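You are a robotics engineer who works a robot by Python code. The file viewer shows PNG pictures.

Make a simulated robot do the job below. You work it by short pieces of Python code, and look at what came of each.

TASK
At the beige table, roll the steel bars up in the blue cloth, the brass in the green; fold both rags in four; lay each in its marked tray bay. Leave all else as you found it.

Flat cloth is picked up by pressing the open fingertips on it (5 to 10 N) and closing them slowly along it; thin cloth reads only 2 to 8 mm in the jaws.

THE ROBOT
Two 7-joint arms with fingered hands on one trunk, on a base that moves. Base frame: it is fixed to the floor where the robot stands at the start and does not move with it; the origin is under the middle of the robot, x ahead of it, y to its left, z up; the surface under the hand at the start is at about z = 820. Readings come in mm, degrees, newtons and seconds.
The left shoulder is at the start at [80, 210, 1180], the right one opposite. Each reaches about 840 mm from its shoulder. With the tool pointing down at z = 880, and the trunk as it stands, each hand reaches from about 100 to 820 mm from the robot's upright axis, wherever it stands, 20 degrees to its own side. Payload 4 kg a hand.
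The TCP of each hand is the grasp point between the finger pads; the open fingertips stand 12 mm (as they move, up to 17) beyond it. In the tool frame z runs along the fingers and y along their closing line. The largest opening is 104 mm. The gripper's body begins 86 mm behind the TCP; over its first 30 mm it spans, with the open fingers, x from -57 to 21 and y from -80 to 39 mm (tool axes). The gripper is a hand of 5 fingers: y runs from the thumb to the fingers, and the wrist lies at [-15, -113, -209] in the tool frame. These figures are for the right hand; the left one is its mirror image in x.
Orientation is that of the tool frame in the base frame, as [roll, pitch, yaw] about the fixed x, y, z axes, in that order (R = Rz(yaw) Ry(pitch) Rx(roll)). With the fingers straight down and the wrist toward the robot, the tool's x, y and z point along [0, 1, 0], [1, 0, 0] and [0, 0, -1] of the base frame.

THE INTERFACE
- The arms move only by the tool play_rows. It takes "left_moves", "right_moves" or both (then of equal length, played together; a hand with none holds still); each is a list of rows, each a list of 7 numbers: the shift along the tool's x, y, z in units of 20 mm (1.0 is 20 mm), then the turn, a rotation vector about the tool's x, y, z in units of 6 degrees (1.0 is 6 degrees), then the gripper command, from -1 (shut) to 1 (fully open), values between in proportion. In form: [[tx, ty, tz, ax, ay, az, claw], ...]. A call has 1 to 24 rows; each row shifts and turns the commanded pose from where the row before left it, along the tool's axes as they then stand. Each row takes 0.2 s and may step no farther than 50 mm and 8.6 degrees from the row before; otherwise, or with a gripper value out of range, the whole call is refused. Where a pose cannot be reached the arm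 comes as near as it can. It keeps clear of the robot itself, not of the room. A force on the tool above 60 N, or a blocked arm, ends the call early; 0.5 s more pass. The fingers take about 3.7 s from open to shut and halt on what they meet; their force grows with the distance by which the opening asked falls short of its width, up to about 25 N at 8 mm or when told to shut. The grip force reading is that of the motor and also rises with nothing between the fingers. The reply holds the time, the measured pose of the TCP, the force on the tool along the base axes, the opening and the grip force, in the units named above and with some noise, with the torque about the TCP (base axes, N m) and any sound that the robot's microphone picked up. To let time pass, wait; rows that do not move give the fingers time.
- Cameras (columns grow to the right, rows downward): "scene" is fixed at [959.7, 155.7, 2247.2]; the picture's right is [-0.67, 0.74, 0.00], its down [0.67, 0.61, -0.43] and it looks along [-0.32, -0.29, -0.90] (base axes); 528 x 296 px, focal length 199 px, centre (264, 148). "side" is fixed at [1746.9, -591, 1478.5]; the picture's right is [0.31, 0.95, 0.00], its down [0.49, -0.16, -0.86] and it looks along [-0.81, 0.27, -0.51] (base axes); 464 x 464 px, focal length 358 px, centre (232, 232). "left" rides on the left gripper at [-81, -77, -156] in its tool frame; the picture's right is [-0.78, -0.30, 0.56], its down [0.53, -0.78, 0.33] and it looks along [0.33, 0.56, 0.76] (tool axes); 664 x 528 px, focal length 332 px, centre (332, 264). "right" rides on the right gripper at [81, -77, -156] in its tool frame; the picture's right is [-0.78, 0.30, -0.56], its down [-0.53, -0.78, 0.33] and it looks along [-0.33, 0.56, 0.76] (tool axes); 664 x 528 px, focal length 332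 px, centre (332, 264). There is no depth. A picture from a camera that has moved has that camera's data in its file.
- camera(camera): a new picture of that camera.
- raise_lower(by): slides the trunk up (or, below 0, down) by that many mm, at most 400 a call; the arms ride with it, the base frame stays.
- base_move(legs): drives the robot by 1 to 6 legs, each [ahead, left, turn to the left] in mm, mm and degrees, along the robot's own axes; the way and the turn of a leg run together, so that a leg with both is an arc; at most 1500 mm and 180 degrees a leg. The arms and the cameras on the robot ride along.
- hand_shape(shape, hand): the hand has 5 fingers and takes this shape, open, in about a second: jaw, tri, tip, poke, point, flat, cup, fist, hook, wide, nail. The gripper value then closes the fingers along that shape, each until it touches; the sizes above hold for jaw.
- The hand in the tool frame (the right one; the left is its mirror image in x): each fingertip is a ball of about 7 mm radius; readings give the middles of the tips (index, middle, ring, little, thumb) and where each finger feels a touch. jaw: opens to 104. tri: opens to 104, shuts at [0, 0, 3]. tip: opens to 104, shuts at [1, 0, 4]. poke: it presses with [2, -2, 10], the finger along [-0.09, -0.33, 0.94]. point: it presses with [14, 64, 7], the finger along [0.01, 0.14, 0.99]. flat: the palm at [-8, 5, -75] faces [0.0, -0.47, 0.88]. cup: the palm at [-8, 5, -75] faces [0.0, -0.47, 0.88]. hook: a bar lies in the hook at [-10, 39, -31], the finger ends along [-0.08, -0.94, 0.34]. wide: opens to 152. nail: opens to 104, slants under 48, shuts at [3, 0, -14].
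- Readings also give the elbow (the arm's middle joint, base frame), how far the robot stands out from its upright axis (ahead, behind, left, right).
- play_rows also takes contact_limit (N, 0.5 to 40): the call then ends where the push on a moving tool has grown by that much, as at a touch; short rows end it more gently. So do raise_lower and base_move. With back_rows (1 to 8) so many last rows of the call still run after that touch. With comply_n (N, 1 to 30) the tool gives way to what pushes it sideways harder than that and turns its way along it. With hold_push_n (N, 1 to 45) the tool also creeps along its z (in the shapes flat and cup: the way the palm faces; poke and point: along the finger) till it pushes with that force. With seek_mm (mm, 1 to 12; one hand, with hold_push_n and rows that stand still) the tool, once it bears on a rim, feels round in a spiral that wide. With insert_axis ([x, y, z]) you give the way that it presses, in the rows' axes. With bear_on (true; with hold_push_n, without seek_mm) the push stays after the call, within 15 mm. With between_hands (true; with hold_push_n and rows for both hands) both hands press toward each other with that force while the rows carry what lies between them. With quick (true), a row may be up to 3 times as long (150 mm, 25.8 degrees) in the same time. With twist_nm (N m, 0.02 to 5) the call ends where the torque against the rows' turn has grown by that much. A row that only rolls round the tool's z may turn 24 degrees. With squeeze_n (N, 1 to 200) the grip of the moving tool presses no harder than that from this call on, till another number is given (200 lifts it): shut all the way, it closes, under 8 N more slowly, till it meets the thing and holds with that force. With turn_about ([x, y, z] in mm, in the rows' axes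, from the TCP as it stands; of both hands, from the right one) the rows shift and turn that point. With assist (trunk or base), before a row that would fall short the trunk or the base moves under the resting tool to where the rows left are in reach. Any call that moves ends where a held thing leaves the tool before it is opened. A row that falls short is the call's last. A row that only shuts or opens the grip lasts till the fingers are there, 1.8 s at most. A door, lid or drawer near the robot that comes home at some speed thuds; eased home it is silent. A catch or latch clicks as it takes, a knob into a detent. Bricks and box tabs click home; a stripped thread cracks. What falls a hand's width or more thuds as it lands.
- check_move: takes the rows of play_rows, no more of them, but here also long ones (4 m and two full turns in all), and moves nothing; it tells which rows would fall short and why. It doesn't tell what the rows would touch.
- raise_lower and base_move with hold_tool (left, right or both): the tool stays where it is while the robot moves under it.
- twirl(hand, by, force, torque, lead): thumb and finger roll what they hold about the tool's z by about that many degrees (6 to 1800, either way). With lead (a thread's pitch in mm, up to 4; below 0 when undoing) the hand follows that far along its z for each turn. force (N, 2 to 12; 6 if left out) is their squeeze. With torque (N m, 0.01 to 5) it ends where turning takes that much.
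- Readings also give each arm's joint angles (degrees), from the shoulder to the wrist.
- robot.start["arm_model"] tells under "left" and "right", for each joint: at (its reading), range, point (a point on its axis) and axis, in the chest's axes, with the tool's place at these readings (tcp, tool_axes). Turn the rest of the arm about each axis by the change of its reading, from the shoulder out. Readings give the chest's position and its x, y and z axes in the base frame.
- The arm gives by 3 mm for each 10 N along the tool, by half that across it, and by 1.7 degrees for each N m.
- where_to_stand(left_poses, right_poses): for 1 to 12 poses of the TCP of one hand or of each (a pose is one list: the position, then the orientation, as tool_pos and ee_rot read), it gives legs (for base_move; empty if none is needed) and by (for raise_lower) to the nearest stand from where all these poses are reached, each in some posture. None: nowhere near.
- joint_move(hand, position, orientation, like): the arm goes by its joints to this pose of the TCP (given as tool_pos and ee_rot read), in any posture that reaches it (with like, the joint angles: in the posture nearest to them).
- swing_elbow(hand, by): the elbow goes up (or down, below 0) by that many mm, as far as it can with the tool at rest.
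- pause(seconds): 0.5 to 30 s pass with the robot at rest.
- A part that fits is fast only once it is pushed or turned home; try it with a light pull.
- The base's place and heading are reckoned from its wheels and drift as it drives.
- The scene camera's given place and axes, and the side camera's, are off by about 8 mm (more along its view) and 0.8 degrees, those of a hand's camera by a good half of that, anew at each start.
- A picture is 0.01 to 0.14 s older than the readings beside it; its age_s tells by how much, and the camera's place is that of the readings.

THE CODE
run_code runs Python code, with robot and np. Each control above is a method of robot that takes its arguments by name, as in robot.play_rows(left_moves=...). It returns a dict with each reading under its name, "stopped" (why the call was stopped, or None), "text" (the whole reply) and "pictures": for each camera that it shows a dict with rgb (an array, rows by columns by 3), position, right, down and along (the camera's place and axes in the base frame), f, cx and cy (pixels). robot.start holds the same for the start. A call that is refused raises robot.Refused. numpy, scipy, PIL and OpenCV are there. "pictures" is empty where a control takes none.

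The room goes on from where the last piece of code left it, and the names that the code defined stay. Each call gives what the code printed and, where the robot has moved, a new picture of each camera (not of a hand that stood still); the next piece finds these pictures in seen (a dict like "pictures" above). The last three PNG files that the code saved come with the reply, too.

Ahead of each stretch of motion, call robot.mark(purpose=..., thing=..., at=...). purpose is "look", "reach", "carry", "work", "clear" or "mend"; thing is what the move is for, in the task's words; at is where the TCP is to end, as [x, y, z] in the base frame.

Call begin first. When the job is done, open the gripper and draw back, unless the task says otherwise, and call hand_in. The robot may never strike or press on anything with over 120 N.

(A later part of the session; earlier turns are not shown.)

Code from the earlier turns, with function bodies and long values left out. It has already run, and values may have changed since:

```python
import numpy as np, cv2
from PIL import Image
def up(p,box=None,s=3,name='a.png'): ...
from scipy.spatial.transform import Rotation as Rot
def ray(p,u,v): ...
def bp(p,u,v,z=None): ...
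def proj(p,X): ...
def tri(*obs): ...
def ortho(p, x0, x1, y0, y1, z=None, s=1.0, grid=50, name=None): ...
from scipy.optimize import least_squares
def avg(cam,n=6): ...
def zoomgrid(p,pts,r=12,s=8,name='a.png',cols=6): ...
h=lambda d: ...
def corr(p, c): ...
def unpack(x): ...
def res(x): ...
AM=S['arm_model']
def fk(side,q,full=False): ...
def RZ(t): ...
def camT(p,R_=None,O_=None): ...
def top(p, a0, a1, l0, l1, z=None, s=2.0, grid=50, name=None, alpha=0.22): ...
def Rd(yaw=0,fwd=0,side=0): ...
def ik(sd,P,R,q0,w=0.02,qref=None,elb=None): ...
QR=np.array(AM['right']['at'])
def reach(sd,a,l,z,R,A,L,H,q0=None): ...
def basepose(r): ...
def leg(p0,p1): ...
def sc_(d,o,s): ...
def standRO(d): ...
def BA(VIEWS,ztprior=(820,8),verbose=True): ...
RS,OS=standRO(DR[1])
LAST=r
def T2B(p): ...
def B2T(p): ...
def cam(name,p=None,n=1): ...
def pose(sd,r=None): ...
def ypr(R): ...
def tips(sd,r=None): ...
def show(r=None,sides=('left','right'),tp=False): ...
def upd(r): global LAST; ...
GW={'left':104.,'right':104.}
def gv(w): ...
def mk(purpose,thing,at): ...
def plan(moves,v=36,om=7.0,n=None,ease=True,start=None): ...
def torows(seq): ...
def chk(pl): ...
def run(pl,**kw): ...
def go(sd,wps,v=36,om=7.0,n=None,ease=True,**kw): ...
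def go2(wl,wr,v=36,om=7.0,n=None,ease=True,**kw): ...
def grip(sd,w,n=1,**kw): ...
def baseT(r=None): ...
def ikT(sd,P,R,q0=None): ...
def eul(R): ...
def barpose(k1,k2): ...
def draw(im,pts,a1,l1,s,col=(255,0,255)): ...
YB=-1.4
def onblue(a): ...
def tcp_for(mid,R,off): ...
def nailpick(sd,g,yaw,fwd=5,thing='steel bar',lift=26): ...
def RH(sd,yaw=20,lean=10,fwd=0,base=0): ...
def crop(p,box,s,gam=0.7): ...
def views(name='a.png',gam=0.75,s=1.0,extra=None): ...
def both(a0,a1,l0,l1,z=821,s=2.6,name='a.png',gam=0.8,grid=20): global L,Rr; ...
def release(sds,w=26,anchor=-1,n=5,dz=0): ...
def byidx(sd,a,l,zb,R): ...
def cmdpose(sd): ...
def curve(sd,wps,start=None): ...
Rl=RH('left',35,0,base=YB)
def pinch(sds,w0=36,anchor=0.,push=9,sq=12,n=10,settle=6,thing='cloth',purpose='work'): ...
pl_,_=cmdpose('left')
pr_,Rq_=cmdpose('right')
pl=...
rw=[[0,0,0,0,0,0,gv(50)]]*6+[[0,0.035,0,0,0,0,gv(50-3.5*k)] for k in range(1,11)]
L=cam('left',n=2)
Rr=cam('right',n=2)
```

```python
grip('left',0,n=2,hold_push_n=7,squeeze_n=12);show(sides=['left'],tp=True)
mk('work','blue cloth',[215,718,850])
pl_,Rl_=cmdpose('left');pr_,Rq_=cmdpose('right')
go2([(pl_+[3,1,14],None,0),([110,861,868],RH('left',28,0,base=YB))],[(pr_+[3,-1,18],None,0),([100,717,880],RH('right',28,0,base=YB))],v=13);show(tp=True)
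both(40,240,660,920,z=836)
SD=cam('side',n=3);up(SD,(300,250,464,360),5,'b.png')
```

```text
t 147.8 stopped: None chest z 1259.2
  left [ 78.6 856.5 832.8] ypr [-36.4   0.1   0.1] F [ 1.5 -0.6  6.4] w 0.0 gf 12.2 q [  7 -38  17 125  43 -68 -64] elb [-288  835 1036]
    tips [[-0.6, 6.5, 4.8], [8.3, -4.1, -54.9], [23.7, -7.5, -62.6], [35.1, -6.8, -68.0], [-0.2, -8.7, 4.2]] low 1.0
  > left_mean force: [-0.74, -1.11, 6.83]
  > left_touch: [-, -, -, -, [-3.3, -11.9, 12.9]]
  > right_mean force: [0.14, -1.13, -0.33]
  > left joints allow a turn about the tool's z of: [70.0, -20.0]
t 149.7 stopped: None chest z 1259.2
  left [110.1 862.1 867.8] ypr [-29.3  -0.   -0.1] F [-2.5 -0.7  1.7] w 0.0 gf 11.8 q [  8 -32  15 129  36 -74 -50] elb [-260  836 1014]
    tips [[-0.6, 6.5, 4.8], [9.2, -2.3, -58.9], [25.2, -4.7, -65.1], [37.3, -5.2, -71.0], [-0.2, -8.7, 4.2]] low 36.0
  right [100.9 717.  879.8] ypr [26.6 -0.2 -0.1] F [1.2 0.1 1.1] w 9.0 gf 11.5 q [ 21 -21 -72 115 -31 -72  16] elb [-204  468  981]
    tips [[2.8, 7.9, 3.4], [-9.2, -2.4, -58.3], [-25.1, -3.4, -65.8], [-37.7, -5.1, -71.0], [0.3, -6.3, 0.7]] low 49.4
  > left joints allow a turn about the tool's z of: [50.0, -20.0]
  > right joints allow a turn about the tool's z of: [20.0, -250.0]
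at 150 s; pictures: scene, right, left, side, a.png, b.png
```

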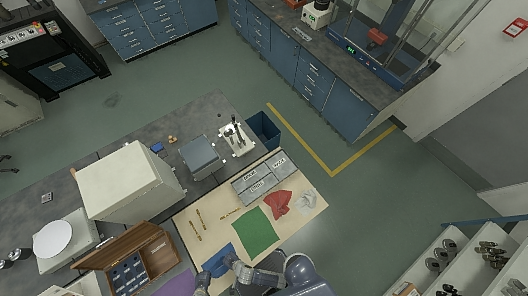

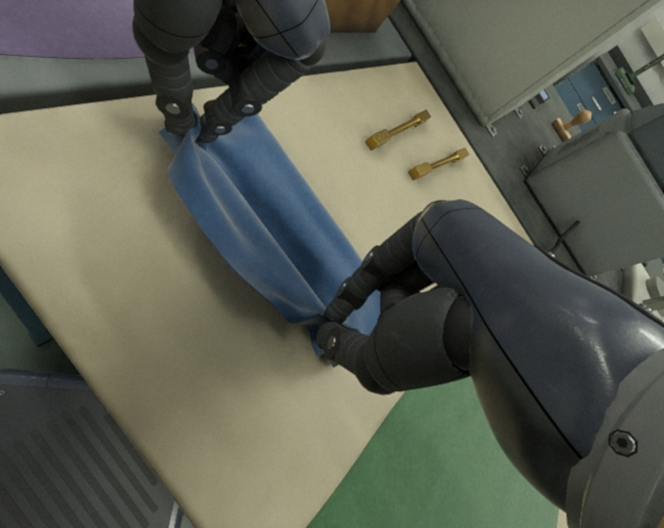

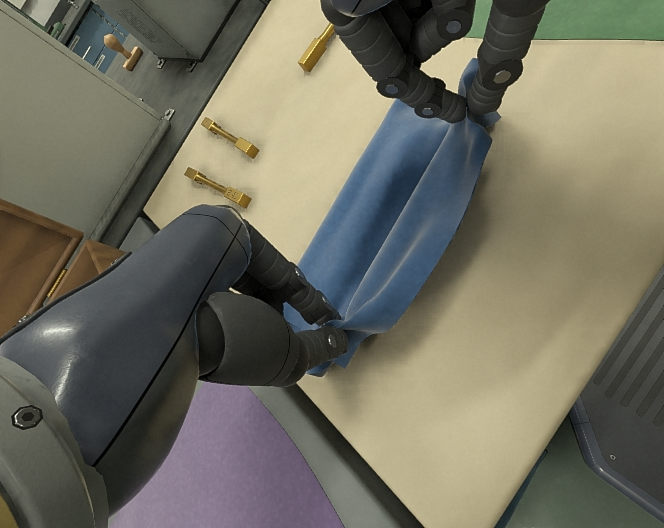

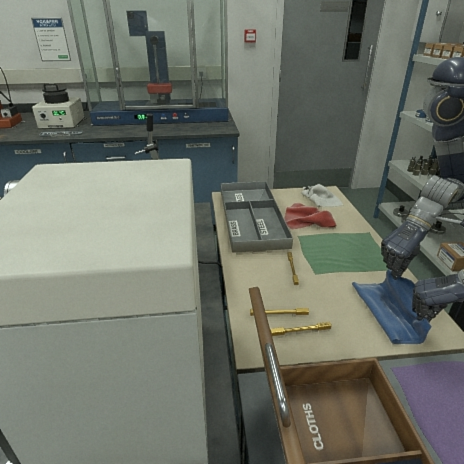

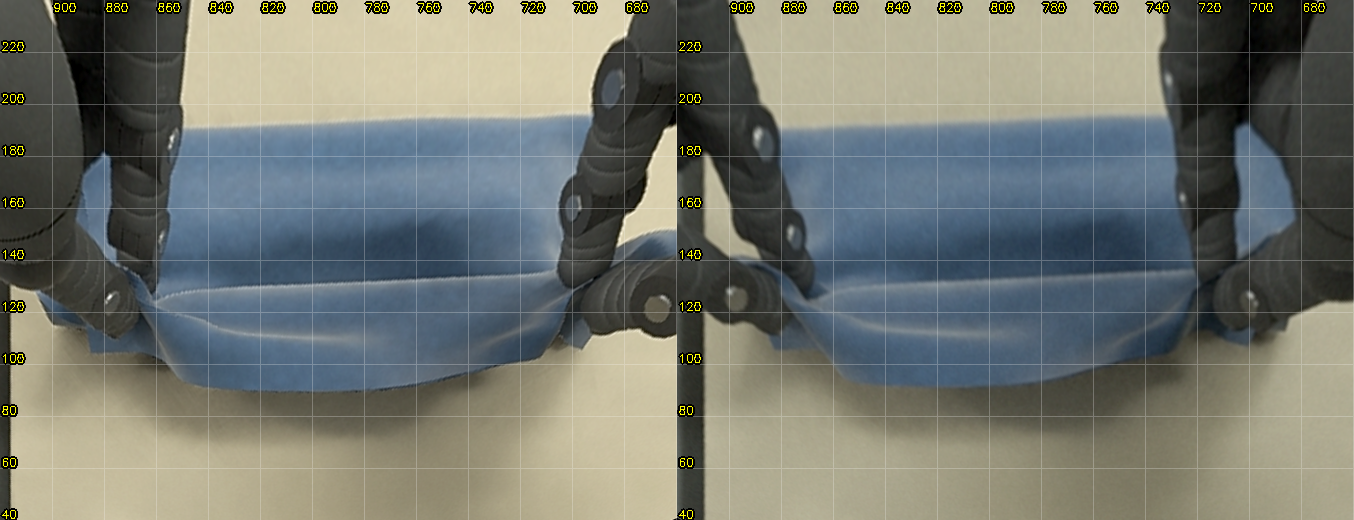

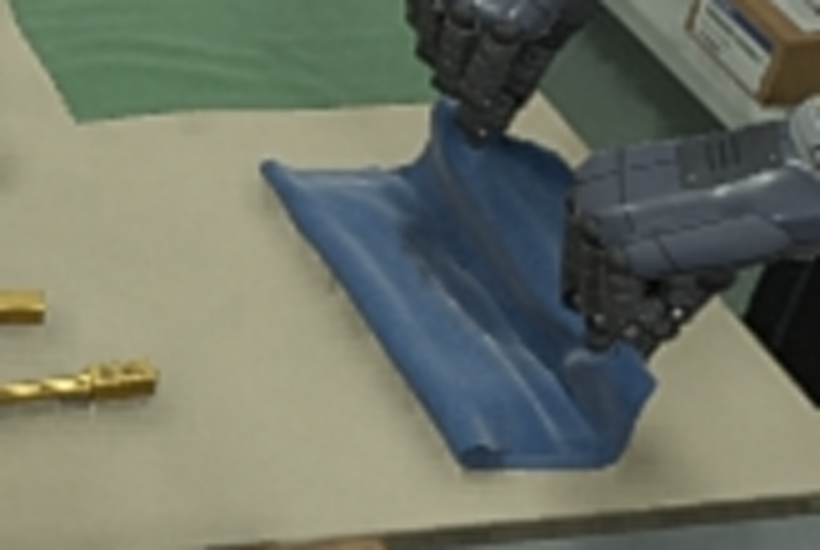

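```python
Rl=RH('left',24,4,base=YB);Rq=RH('right',24,4,base=YB)
go2([([142,863,880],Rl,0),[178,864,868],[204,864,850]],[([146,715,896],Rq,0),[190,714,878],[219,714,850]],v=14);show(tp=True)
both(100,270,660,920,z=838)
SD=cam('side',n=3);up(SD,(300,250,464,360),5,'b.png')
```

```text
t 153.3 stopped: None chest z 1259.2
  left [204.  864.3 850. ] ypr [-25.6  -0.   -3.9] F [-0.3 -1.6  2.4] w 0.0 gf 12.0 q [  5 -10  14 114  30 -78 -42] elb [-160  853  968]
    tips [[-0.6, 6.5, 4.8], [9.2, -2.3, -58.9], [25.2, -4.7, -65.1], [37.3, -5.2, -71.0], [-0.2, -8.7, 4.2]] low 18.3
  right [217.9 714.3 850.1] ypr [22.6  0.1  4.3] F [-0.6 -1.5  1.7] w 9.0 gf 12.0 q [  71  -19 -100  100  -17  -65    3] elb [-143  528  975]
    tips [[2.8, 7.9, 3.4], [-9.2, -2.4, -58.3], [-25.1, -3.4, -65.8], [-37.7, -5.1, -71.0], [0.3, -6.0, 1.1]] low 19.9
  > left joints allow a turn about the tool's z of: [60.0, -110.0]
  > right joints allow a turn about the tool's z of: [130.0, -70.0]
at 153 s; pictures: scene, right, left, side, a.png, b.png
```

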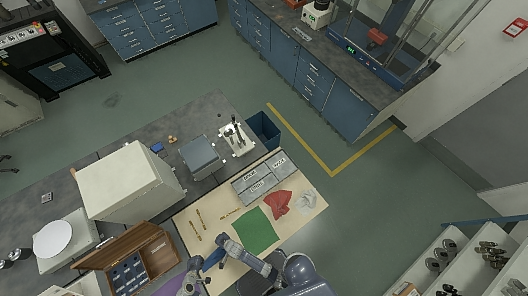

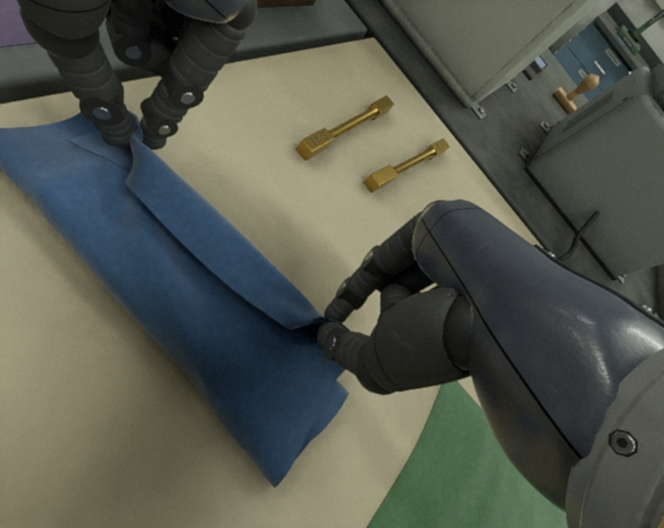

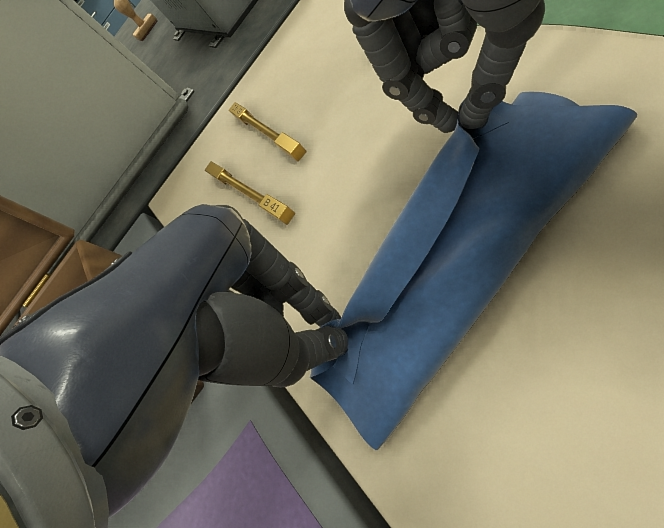

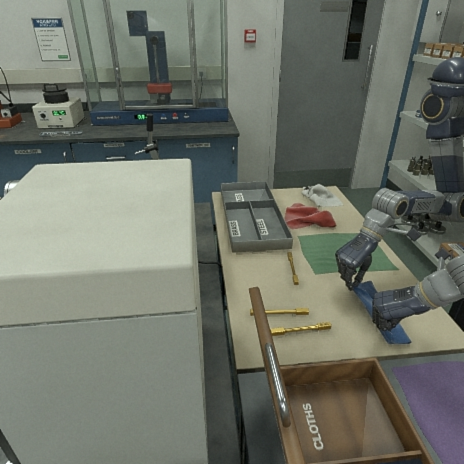

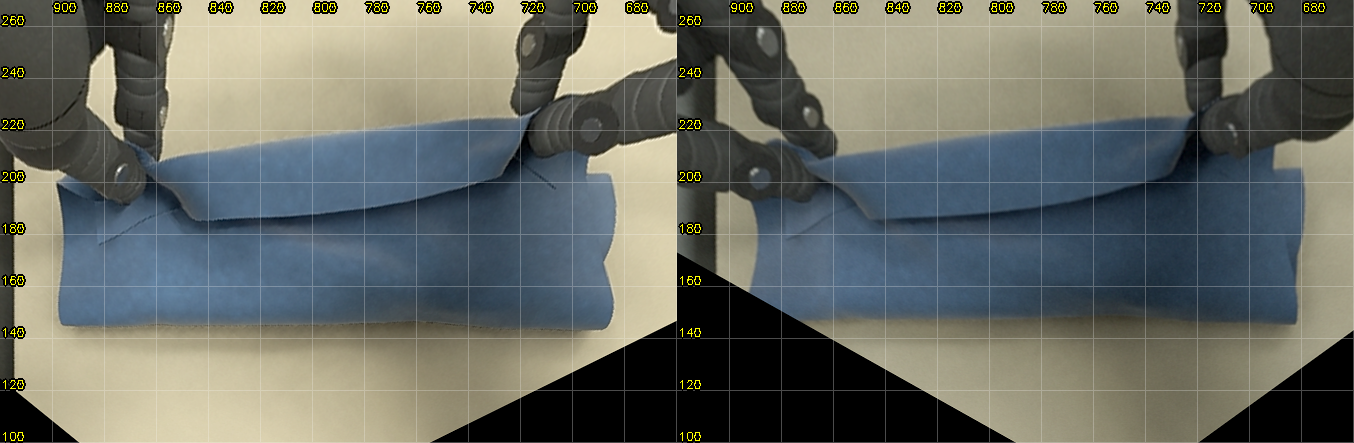

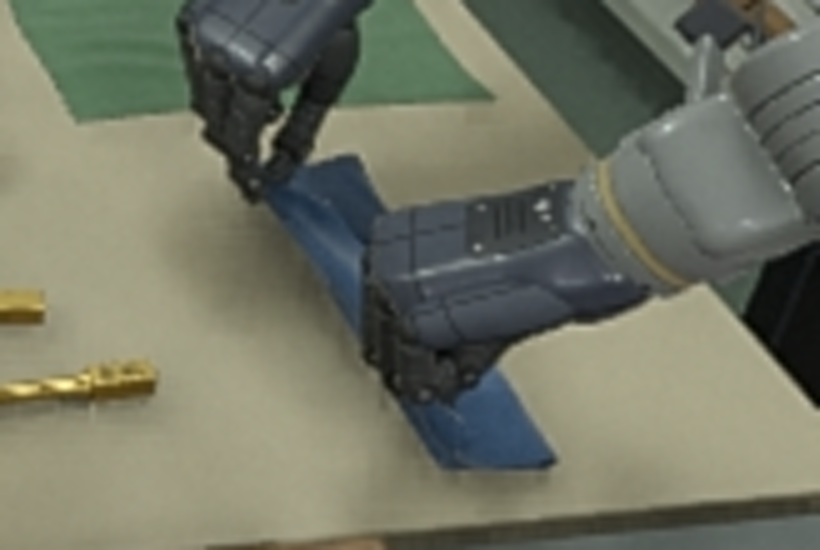

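```python
mk('clear','blue cloth',[250,714,862])
pl={}
for sd in('left','right'):
    p,R=pose(sd);y=R[:,1]
    pl[sd]=[(p,R,0)]+[(p+y*2.5*k,R,34) for k in range(1,6)]+[(p+y*12.5+[6*k,0,0.3*k],R,34) for k in range(1,5)]+[(p+y*12.5+[27,0,8],R,34),(p+y*12.5+[28,0,18],R,34)]
run(pl);show()
both(100,280,660,920,z=830)
SD=cam('side',n=3);up(SD,(300,250,464,360),5,'b.png')
```

```text
t 156.1 stopped: None chest z 1259.2
  left [242.5 859.1 868.2] ypr [-25.6  -0.   -3.9] F [ 1.3 -0.9  0.4] w 34.6 gf 0.0 q [  4  -2  13 110  27 -82 -38] elb [-115  857  960]
  right [257.5 718.6 868.3] ypr [22.6  0.1  4.2] F [ 2.8  0.9 -0.7] w 32.6 gf 0.0 q [  87  -29 -107   95  -19  -66   -7] elb [-119  581  993]
  > left joints allow a turn about the tool's z of: [60.0, -110.0]
  > right joints allow a turn about the tool's z of: [110.0, -50.0]
at 156 s; pictures: scene, right, left, side, a.png, b.png
```

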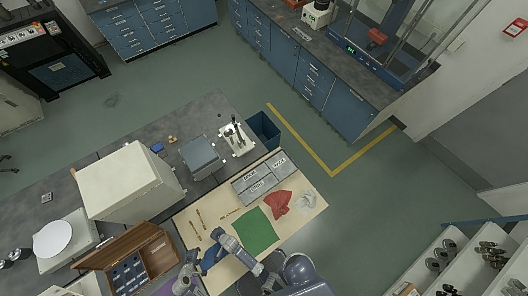

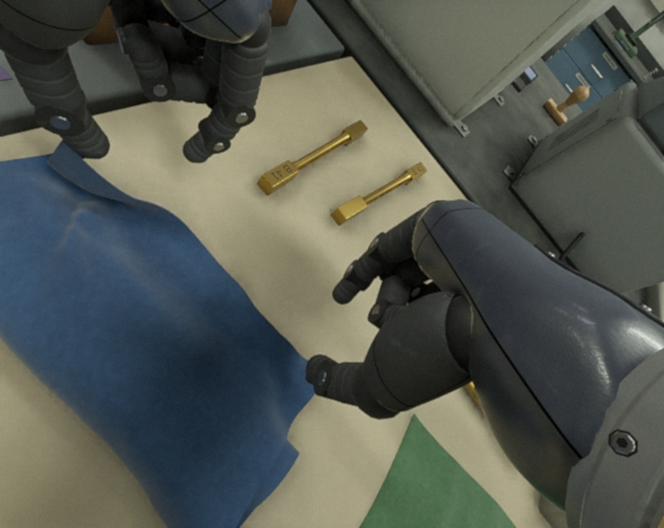

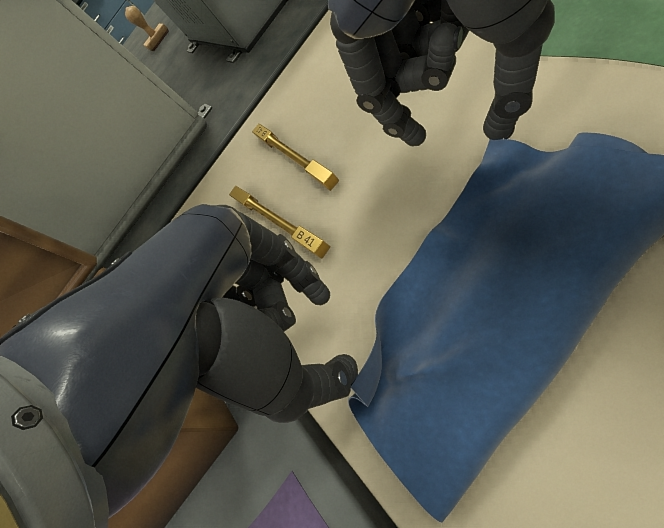

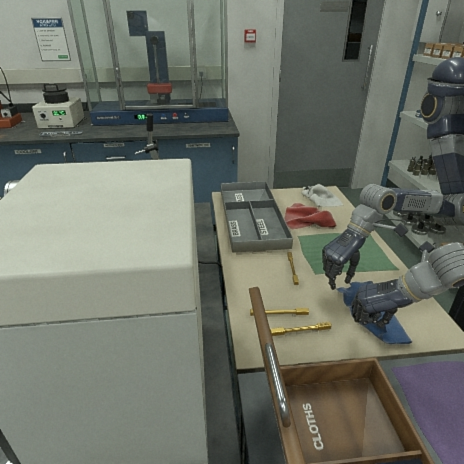

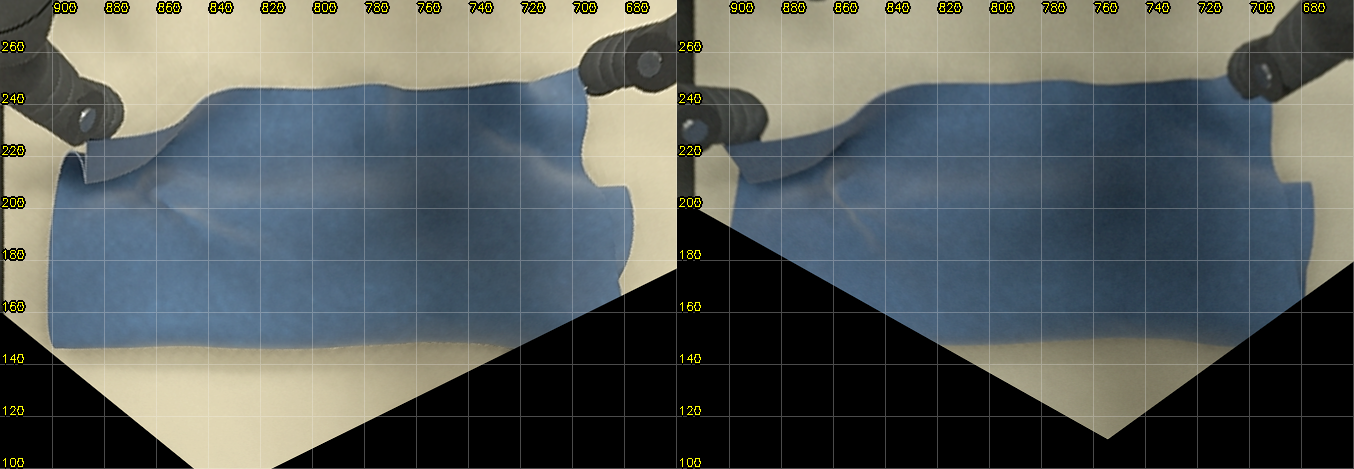

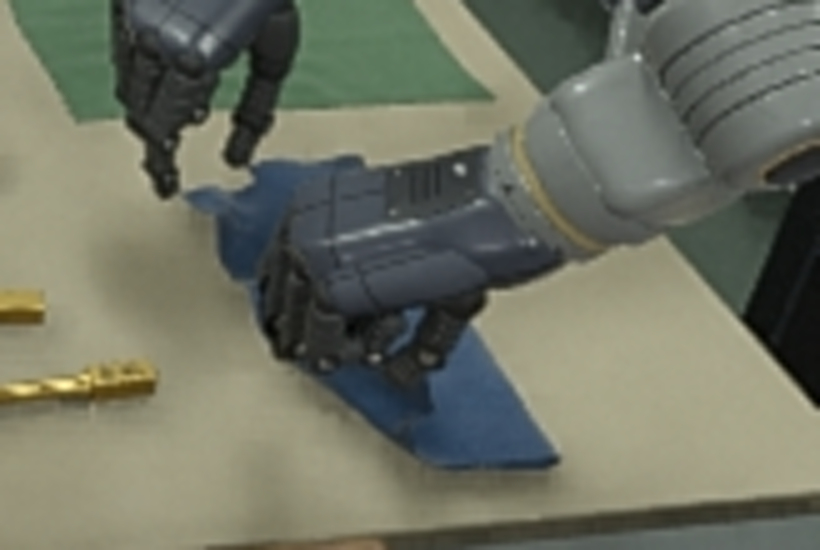

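```python
def jm(sd,P,R,q0=None,check=True):
    q1,e,el=ikT(sd,P,R,QR if q0 is None else q0);qa=np.array(LAST[sd+'_joint angles'])
    Cx=RS.T@np.array(LAST['chest axes']).T;c=B2T(LAST['chest position'])
    path=np.array([Cx@fk(sd,qa+(q1-qa)*t)[0]+c for t in np.linspace(0,1,7)])
    print('q',q1.round(),'err',round(e,1),'elbow',el.round(),'path',path.round().astype(int).tolist())
    if check: return q1
    return upd(robot.joint_move(hand=sd,position=T2B(P).tolist(),orientation=eul(R),like=q1.tolist()))
cB1,yB1=barpose('B1l','B1r');print(cB1,yB1)
jm('right',np.r_[cB1+[-10,-25],900],Rd(yB1,fwd=5));
```

```text
[350.02606825 585.34882541] -6.092051109367816
q [ 27.  25. -62.  98.  -6. -79.  44.] err 0.0 elbow [ -0. 375. 983.] path [[255, 720, 870], [219, 682, 820], [207, 635, 793], [218, 591, 788], [250, 560, 805], [294, 549, 843], [340, 560, 900]]
at 156 s; pictures: none, as the robot has not moved
```

```python
PL=np.array([180,784,866.]);PR=np.r_[cB1+[-8,-20],905]
mk('reach','blue cloth',PL)
pl=plan({'left':[(np.array([215,825,880.]),Rd(-12),70),(PL,Rd(0.5),104)],'right':[(np.array([290,660,905.]),Rd(10,fwd=3),30),(PR,Rd(yB1,fwd=5),30)]},v=24)
run(pl)
upd(robot.hand_shape(shape='jaw',hand='left'));GW['left']=104;show(tp=True)
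L=cam('left');SD=cam('side',n=3)
top(L,110,280,660,920,z=832,s=3,grid=20,name='a.png');up(SD,(300,250,464,360),5,'b.png')
```

```text
t 159.6 stopped: None chest z 1259.2
  left [180.3 783.5 866.7] ypr [ 0.5 -0.2 -0.1] F [0.8 0.7 0.7] w 103.0 gf 0.0 q [ -7 -20 -12 124 -16 -69  19] elb [-207  885  983]
    tips [[-5.2, 57.8, 4.3], [11.1, 56.5, 3.6], [27.8, 52.0, 1.9], [42.3, 46.7, -14.6], [-0.6, -59.6, 1.5]] low 35.2
  right [341.9 564.8 905.3] ypr [-6.   5.1 -0.3] F [ 0.2  2.1 -1.7] w 29.4 gf 0.0 q [ 102  -36 -102   99  -35  -62   -2] elb [ -74  617 1014]
    tips [[0.2, 21.3, 4.4], [-7.6, -3.4, -47.3], [-24.4, -6.9, -56.0], [-36.2, -7.6, -62.3], [0.5, -24.3, 3.1]] low 73.0
at 160 s; pictures: scene, right, left, side, a.png, b.png
```

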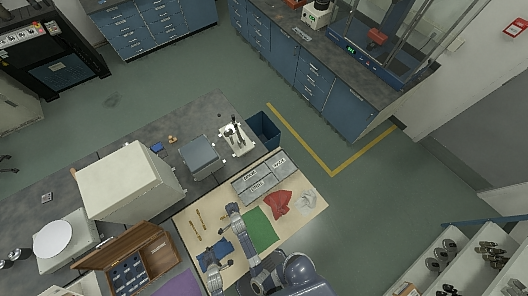

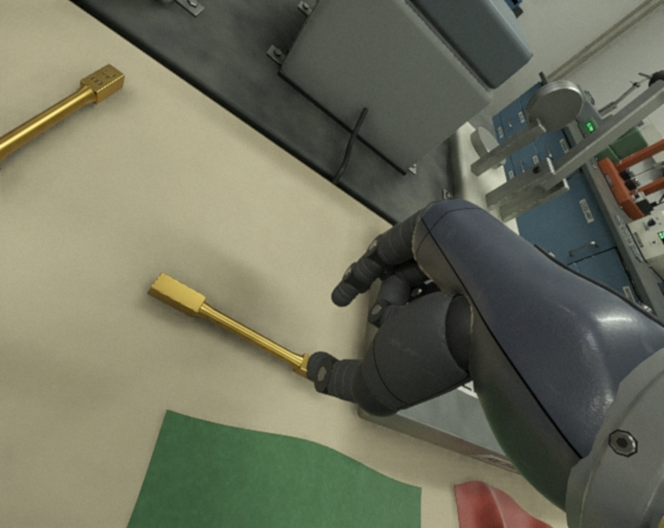

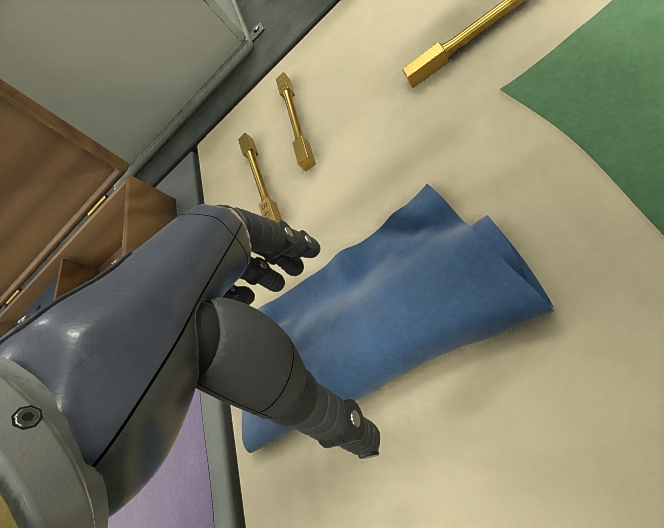

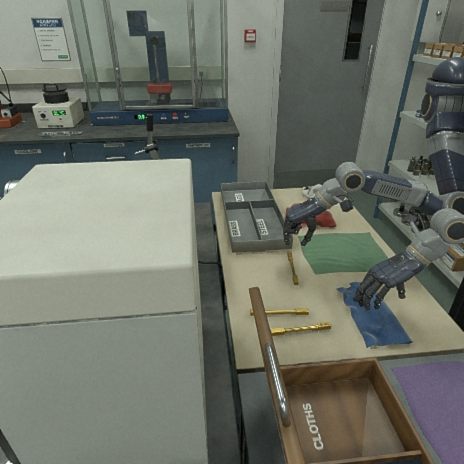

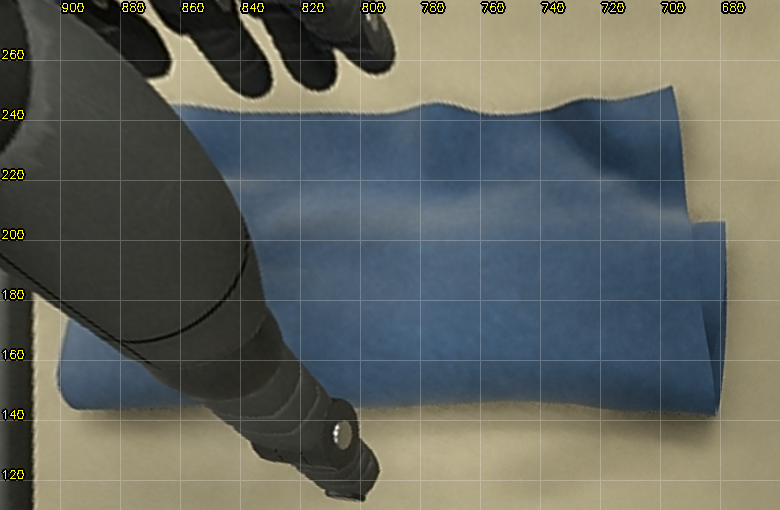

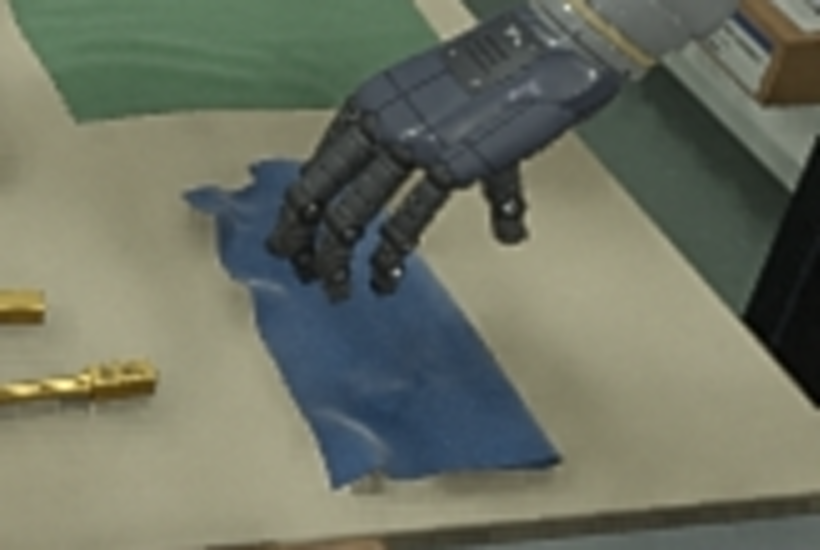

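```python
Pg=np.array([176,783,833.]);Rg=Rd(0.5);mk('reach','blue cloth',Pg)
pl=plan({'left':[(Pg+[1,0,12],Rg,78),(Pg,Rg,78)]},n=6);pl['left']=[pl['left'][0]]+[(p,R,78) for p,R,w in pl['left'][1:]]
run(pl);show(sides=['left'],tp=True)
grip('left',30,n=10,ramp=True,squeeze_n=15);grip('left',20,n=2);show(sides=['left'],tp=True);print(tips('left').round(1))
L=cam('left');SD=cam('side',n=3)
top(L,110,280,660,920,z=832,s=3,grid=20,name='a.png');up(SD,(300,250,464,360),5,'b.png')
```

```text
t 161.3 stopped: None chest z 1259.2
  left [176.1 783.5 832.7] ypr [ 0.5 -0.2 -0.1] F [-1.4 -0.6  1.7] w 78.4 gf 0.1 q [ -7 -23 -11 119 -17 -61  21] elb [-220  886  990]
    tips [[-5.8, 45.5, 4.0], [11.0, 46.1, 4.4], [27.2, 47.5, 0.0], [42.7, 48.6, -15.0], [-0.6, -46.8, 2.2]] low 1.1
  > left joints allow a turn about the tool's z of: [110.0, -70.0]
t 165.0 stopped: None chest z 1259.2
  left [176.6 783.2 835.6] ypr [ 0.4 -0.  -0.1] F [-1.6 -0.5  6.2] w 34.2 gf 4.8 q [ -7 -23 -11 119 -16 -62  21] elb [-219  886  990]
    tips [[-5.9, 24.4, 3.8], [11.3, 24.4, 2.8], [28.1, 21.8, 2.0], [42.7, 21.3, -12.0], [-0.5, -21.5, 2.5]] low 4.8
  > left_mean force: [0.12, 2.46, 6.95]
  > left_touch: [-, -, -, -, [-0.2, -15.1, 6.4]]
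  > right_mean force: [2.1, -0.59, -1.62]
  > left joints allow a turn about the tool's z of: [110.0, -70.0]
[[201.1 777.5 831.8]
 [201.  794.7 832.8]
 [198.3 811.5 833.6]
 [197.7 826.1 847.5]
 [155.2 782.6 833.1]]
at 165 s; pictures: scene, left, side, a.png, b.png
```

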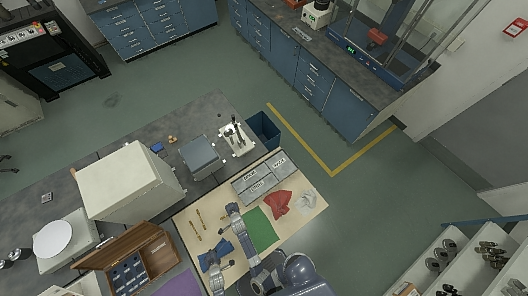

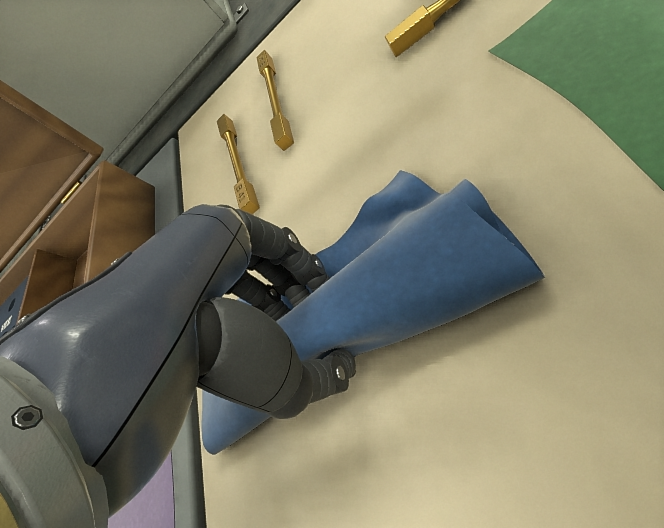

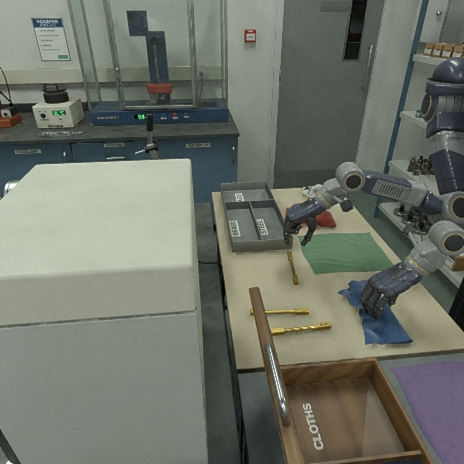

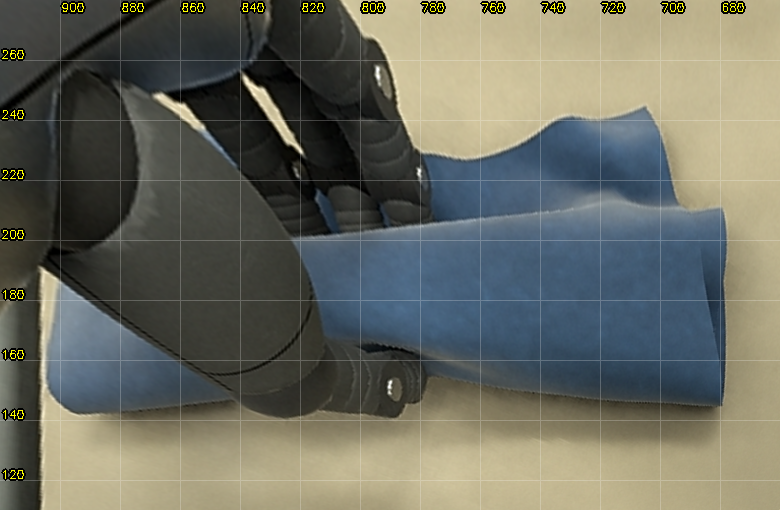

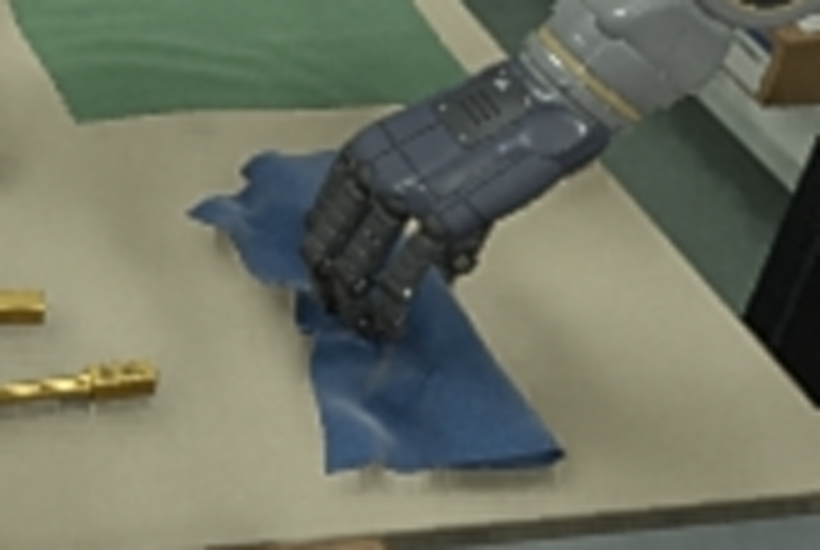

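```python
mk('reach','blue cloth',[176,783,830])
upd(robot.play_rows(left_moves=[[0,0,0,0,0,0,gv(46)]]*7,hold_push_n=12));GW['left']=46;show(sides=['left'],tp=True);print(tips('left').round(1))
upd(robot.play_rows(left_moves=[[0,0,0,0,0,0,gv(w)] for w in(42,38,34,30,26,22,22,22,22)],hold_push_n=12,squeeze_n=15));GW['left']=22;show(sides=['left'],tp=True);print(tips('left').round(1))
```

```text
t 167.5 stopped: None chest z 1259.2
  left [177.1 783.  832.3] ypr [ 0.5  0.2 -0.1] F [-1.2  0.4 11.5] w 45.4 gf 0.1 q [ -7 -23 -11 118 -17 -61  21] elb [-220  886  990]
    tips [[-5.4, 30.7, 4.2], [11.5, 30.3, 3.9], [28.2, 31.5, 0.0], [42.7, 32.7, -12.3], [0.5, -30.6, 2.8]] low 1.2
  > left_mean force: [0.88, 1.66, 8.9]
  > left_touch: [-, -, -, -, [-4.4, -34.4, 12.3]]
  > right_mean force: [2.32, -0.65, -1.61]
  > left joints allow a turn about the tool's z of: [110.0, -70.0]
[[207.9 777.9 828.2]
 [207.3 794.8 828.5]
 [208.4 811.5 832.4]
 [209.4 826.  844.6]
 [146.5 783.2 829.4]]
t 169.7 stopped: None chest z 1259.3
  left [178.2 782.9 831.9] ypr [ 0.4  0.6 -0. ] F [-1.7  0.3 12.9] w 35.2 gf 15.4 q [ -7 -23 -11 118 -17 -60  21] elb [-221  887  991]
    tips [[-5.6, 26.1, 3.5], [10.6, 25.1, 4.3], [28.2, 23.3, -0.2], [43.9, 20.9, -12.6], [0.1, -22.2, 2.1]] low 0.9
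  > left_mean force: [0.18, 1.79, 12.19]
  > left_touch: [-, -, -, -, [0.2, -16.0, 2.6]]
  > right_mean force: [2.5, -0.65, -1.64]
  > left joints allow a turn about the tool's z of: [110.0, -70.0]
[[204.4 777.5 828.7]
 [203.3 793.7 827.9]
 [201.3 811.3 832.3]
 [198.7 827.  844.7]
 [156.1 782.9 829.6]]
at 170 s; pictures: scene, left, side
```

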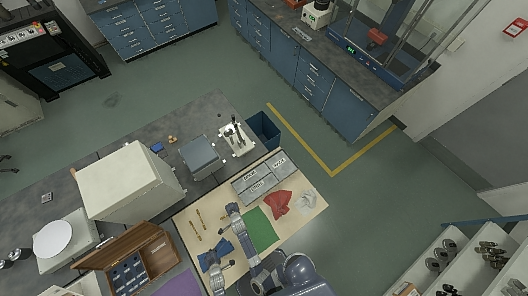

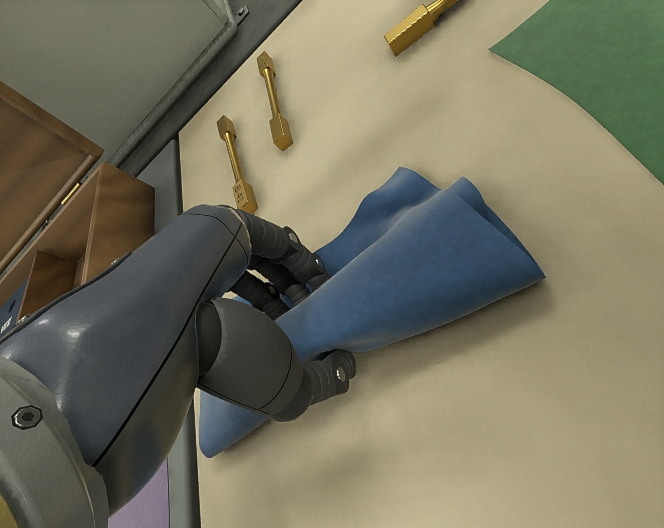

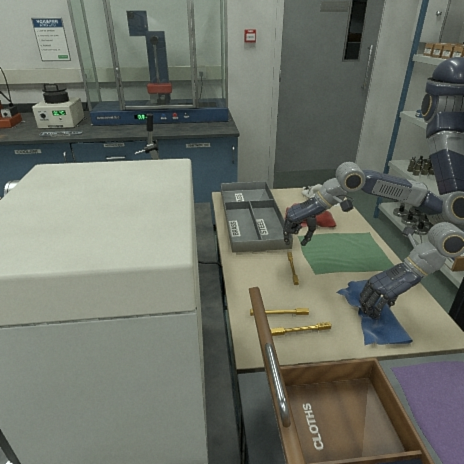

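```python
mk('work','blue cloth',[235,783,836])
p,R=pose('left')
go('left',[(p+[0,0,12],R,22)],n=5);show(sides=['left'],tp=True)
L=cam('left');SD=cam('side',n=3);up(SD,(300,250,464,360),5,'b.png')
```

```text
t 171.2 stopped: None chest z 1259.1
  left [175.9 783.5 843.5] ypr [0.4 0.2 0.3] F [ 0.6 -2.6  2.4] w 22.7 gf 9.9 q [ -7 -22 -12 120 -17 -63  21] elb [-219  886  990]
    tips [[-6.7, 11.1, 1.7], [10.7, 16.9, 2.8], [27.7, 20.0, -1.8], [41.9, 17.2, -12.5], [-0.2, -5.9, -1.1]] low 13.8
  > left joints allow a turn about the tool's z of: [100.0, -70.0]
at 171 s; pictures: scene, left, side, b.png
```

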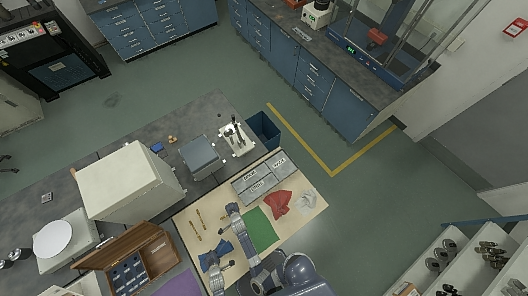

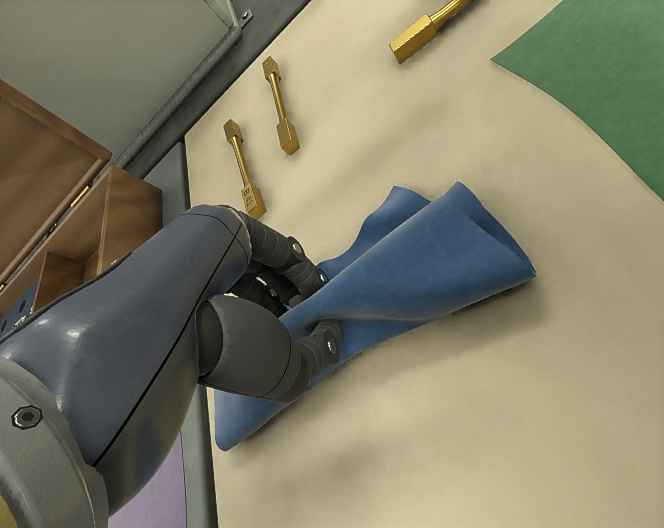

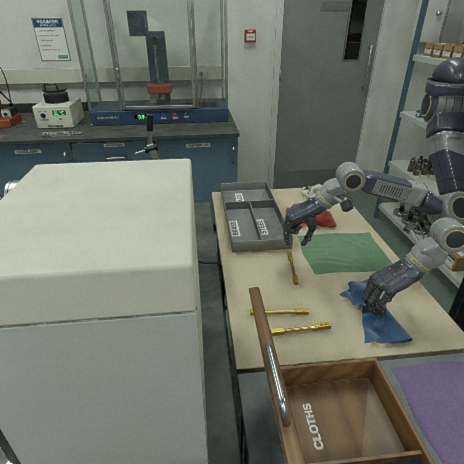

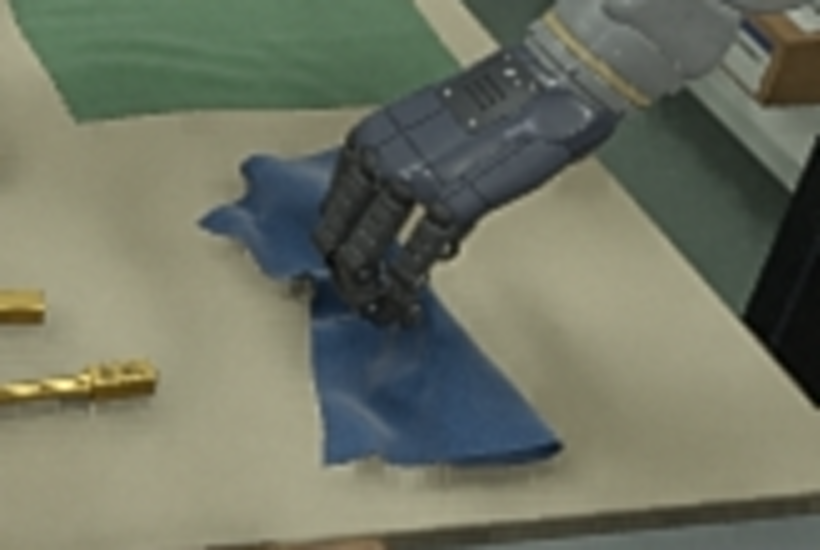

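```python
mk('mend','blue cloth',[178,830,870])
p,R=pose('left')
seq=[(p,R,22),(p+[0,0,-1.5],R,70),(p+[0,0,-2.5],R,70)]+[(p+[0.5*k,0,-3],R,70) for k in range(1,6)]+[(p+[3,0,3],R,70),(p+[3,3,14],R,70),(p+[2,18,26],R,70),(p+[2,45,30],R,70),(p+[2,62,30],R,70)]
run({'left':seq});show(sides=['left'])
L=cam('left',n=2);SD=cam('side',n=4)
im=top(L,110,280,660,920,z=834,s=3.5,grid=20);Image.fromarray(np.clip((im.astype(float)-20)*1.6,0,255).astype(np.uint8)).save('a.png');up(SD,(300,250,464,360),5,'b.png')
```

```text
t 174.2 stopped: None chest z 1259.2
  left [177.9 845.9 873.5] ypr [0.4 0.2 0.3] F [-1.3 -0.5  1.7] w 72.6 gf 0.0 q [ -3 -23   2 127  -2 -67   3] elb [-224  873  991]
  > left joints allow a turn about the tool's z of: [80.0, -70.0]
at 174 s; pictures: scene, left, side, a.png, b.png
```

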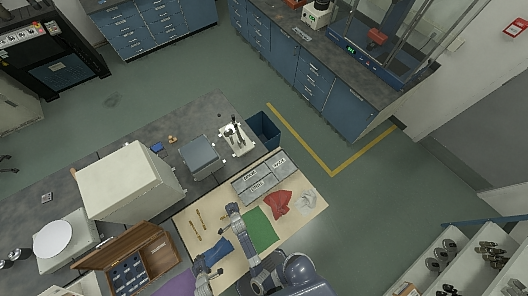

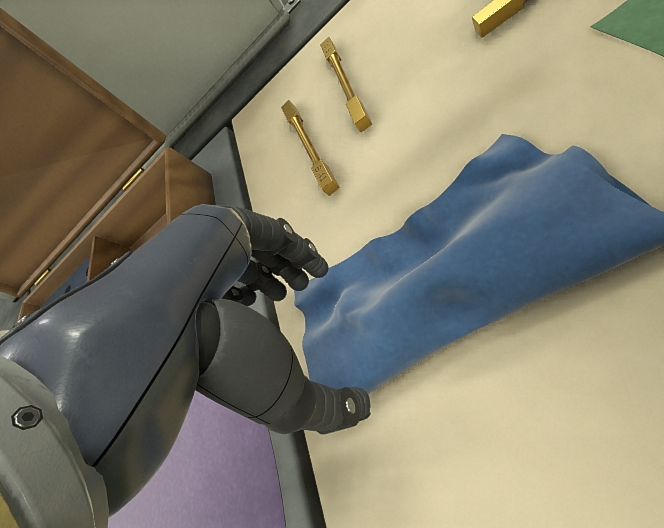

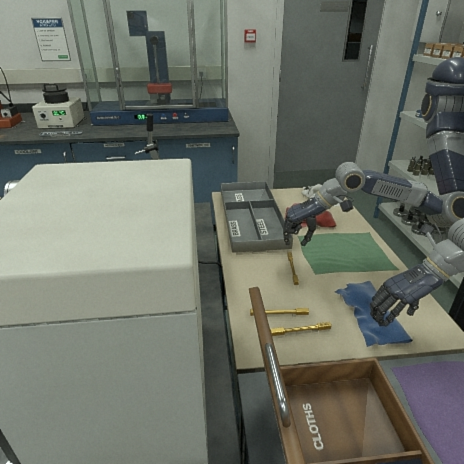

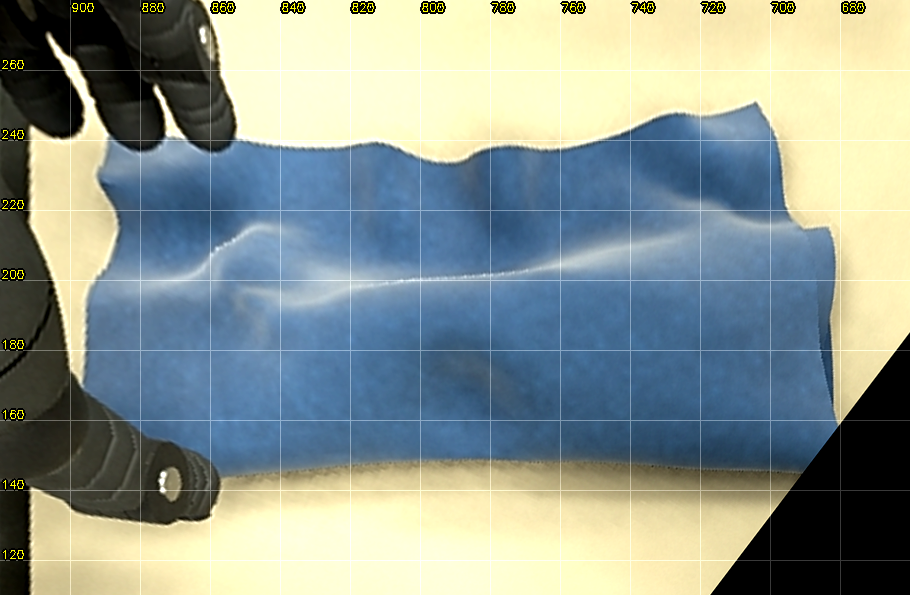

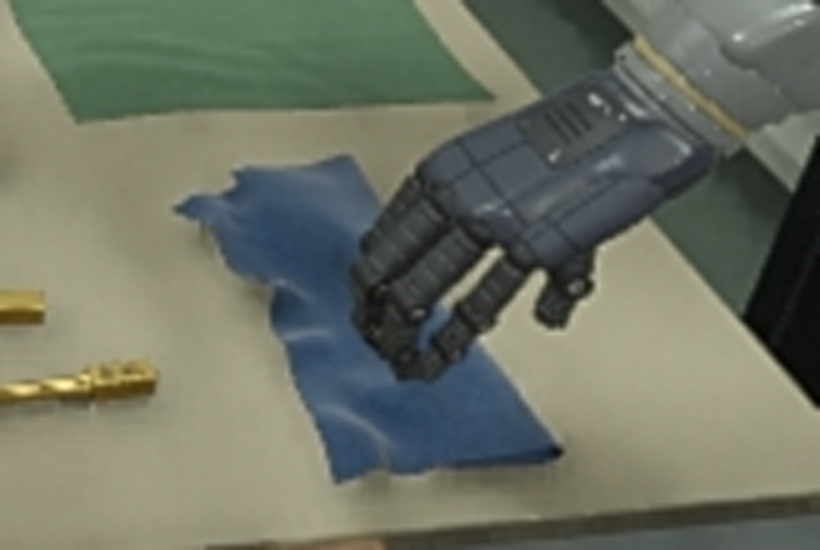

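```python
Rq=RH('right',8,18,base=3)
for P in([200,705,900],[210,700,960]):
    jm('right',np.array(P,float),Rq)
    jm('right',np.array(P,float),Rq,q0=[60,-10,-90,105,-20,-65,10])
# self-motion of the right arm at its present pose
p,R=pose('right');q=np.array(LAST['right_joint angles'])
for q1 in(102,85,70,55,40,27):
    q0=q.copy();q0[0]=q1
    rg=np.array(AM['right']['range']);Cx=RS.T@np.array(LAST['chest axes']).T;c=B2T(LAST['chest position'])
    def f(x):
        P_,R_=fk('right',np.r_[q1,x]);return np.r_[Cx@P_+c-p,np.degrees(Rot.from_matrix(Cx@R_@R.T).as_rotvec())*3]
    s=least_squares(f,q[1:]);q=np.r_[q1,s.x];print(q.round(),np.linalg.norm(s.fun).round(1),(Cx@fk('right',q,True)[2][3]+c).round())
```

```text
q [ 22.   3. -63. 112.  -3. -73.  36.] err 0.0 elbow [-97. 427. 960.] path [[340, 566, 907], [293, 601, 874], [255, 622, 854], [229, 635, 846], [214, 649, 852], [207, 671, 870], [200, 705, 900]]
q [ 60. -18. -88. 112. -10. -70.  15.] err 0.0 elbow [-158.  518.  975.] path [[340, 566, 907], [316, 596, 899], [293, 623, 894], [269, 646, 891], [246, 668, 891], [223, 687, 894], [200, 705, 900]]
q [ 18.  19. -64. 117.   6. -85.  47.] err 0.0 elbow [-17. 400. 973.] path [[340, 566, 907], [286, 592, 869], [248, 602, 852], [229, 608, 854], [223, 623, 874], [221, 654, 910], [210, 700, 960]]
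q [  78.  -30. -101.  117.  -16.  -82.    5.] err 0.0 elbow [-142.  583.  997.] path [[340, 566, 907], [322, 591, 914], [304, 615, 922], [283, 639, 930], [260, 661, 940], [236, 681, 950], [210, 700, 960]]
[102. -40. -99.  98. -36. -60.  -6.] 0.0 [ -73.  634. 1027.]
[ 85. -30. -90. 104. -34. -52.   5.] 31.8 [-126.  592.  999.]
[ 70.  -3. -90. 106. -22. -56.  27.] 45.1 [-119.  454.  960.]
[ 55.  25. -90. 105.  -5. -65.  49.] 36.6 [-41. 330. 988.]
[ 40.  44. -90. 101.   7. -75.  65.] 11.3 [  50.  294. 1045.]
[  27.   80. -115.   98.   30.  -68.  100.] 0.0 [ 159.  291. 1218.]
at 174 s; pictures: none, as the robot has not moved
```

```python
YR=3.5
Rq=RH('right',6,18,base=YR);Rl=RH('left',6,18,base=YR)
PR=np.array([186,716,900.]);mk('mend','blue cloth',PR)
q1=jm('right',PR,Rq,q0=[38,-6,-75,112,-6,-71,27])
upd(robot.hand_shape(shape='tip',hand='left'));GW['left']=104
go('left',[(np.array([176,856,876.]),Rl,84)],om=6)
jm('right',PR,Rq,q0=q1,check=False);show()
```

```text
q [ 31.   3. -77. 112.  -7. -73.  42.] err 0.0 elbow [-97. 424. 960.] path [[340, 566, 907], [299, 602, 882], [264, 627, 867], [237, 646, 861], [217, 665, 865], [201, 687, 878], [186, 716, 900]]
q [ 31.   3. -77. 112.  -7. -73.  42.] err 0.0 elbow [-98. 424. 960.] path [[340, 566, 907], [299, 603, 882], [264, 627, 867], [237, 646, 861], [217, 665, 865], [201, 687, 878], [186, 716, 900]]
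t 179.6 stopped: None chest z 1259.5
  left [176.3 856.6 876.2] ypr [ -2.4  -0.1 -18.3] F [ 0.8 -2.1  1.3] w 81.6 gf 0.1 q [  2 -20  19 122  34 -73 -15] elb [-209  853  984]
  right [186.5 715.9 900.1] ypr [ 9.5 -0.1 18.1] F [-0.3  0.3 -0.4] w 29.4 gf 0.1 q [ 31   2 -77 112  -7 -74  43] elb [-98 423 960]
at 180 s; pictures: scene, right, left, side
```

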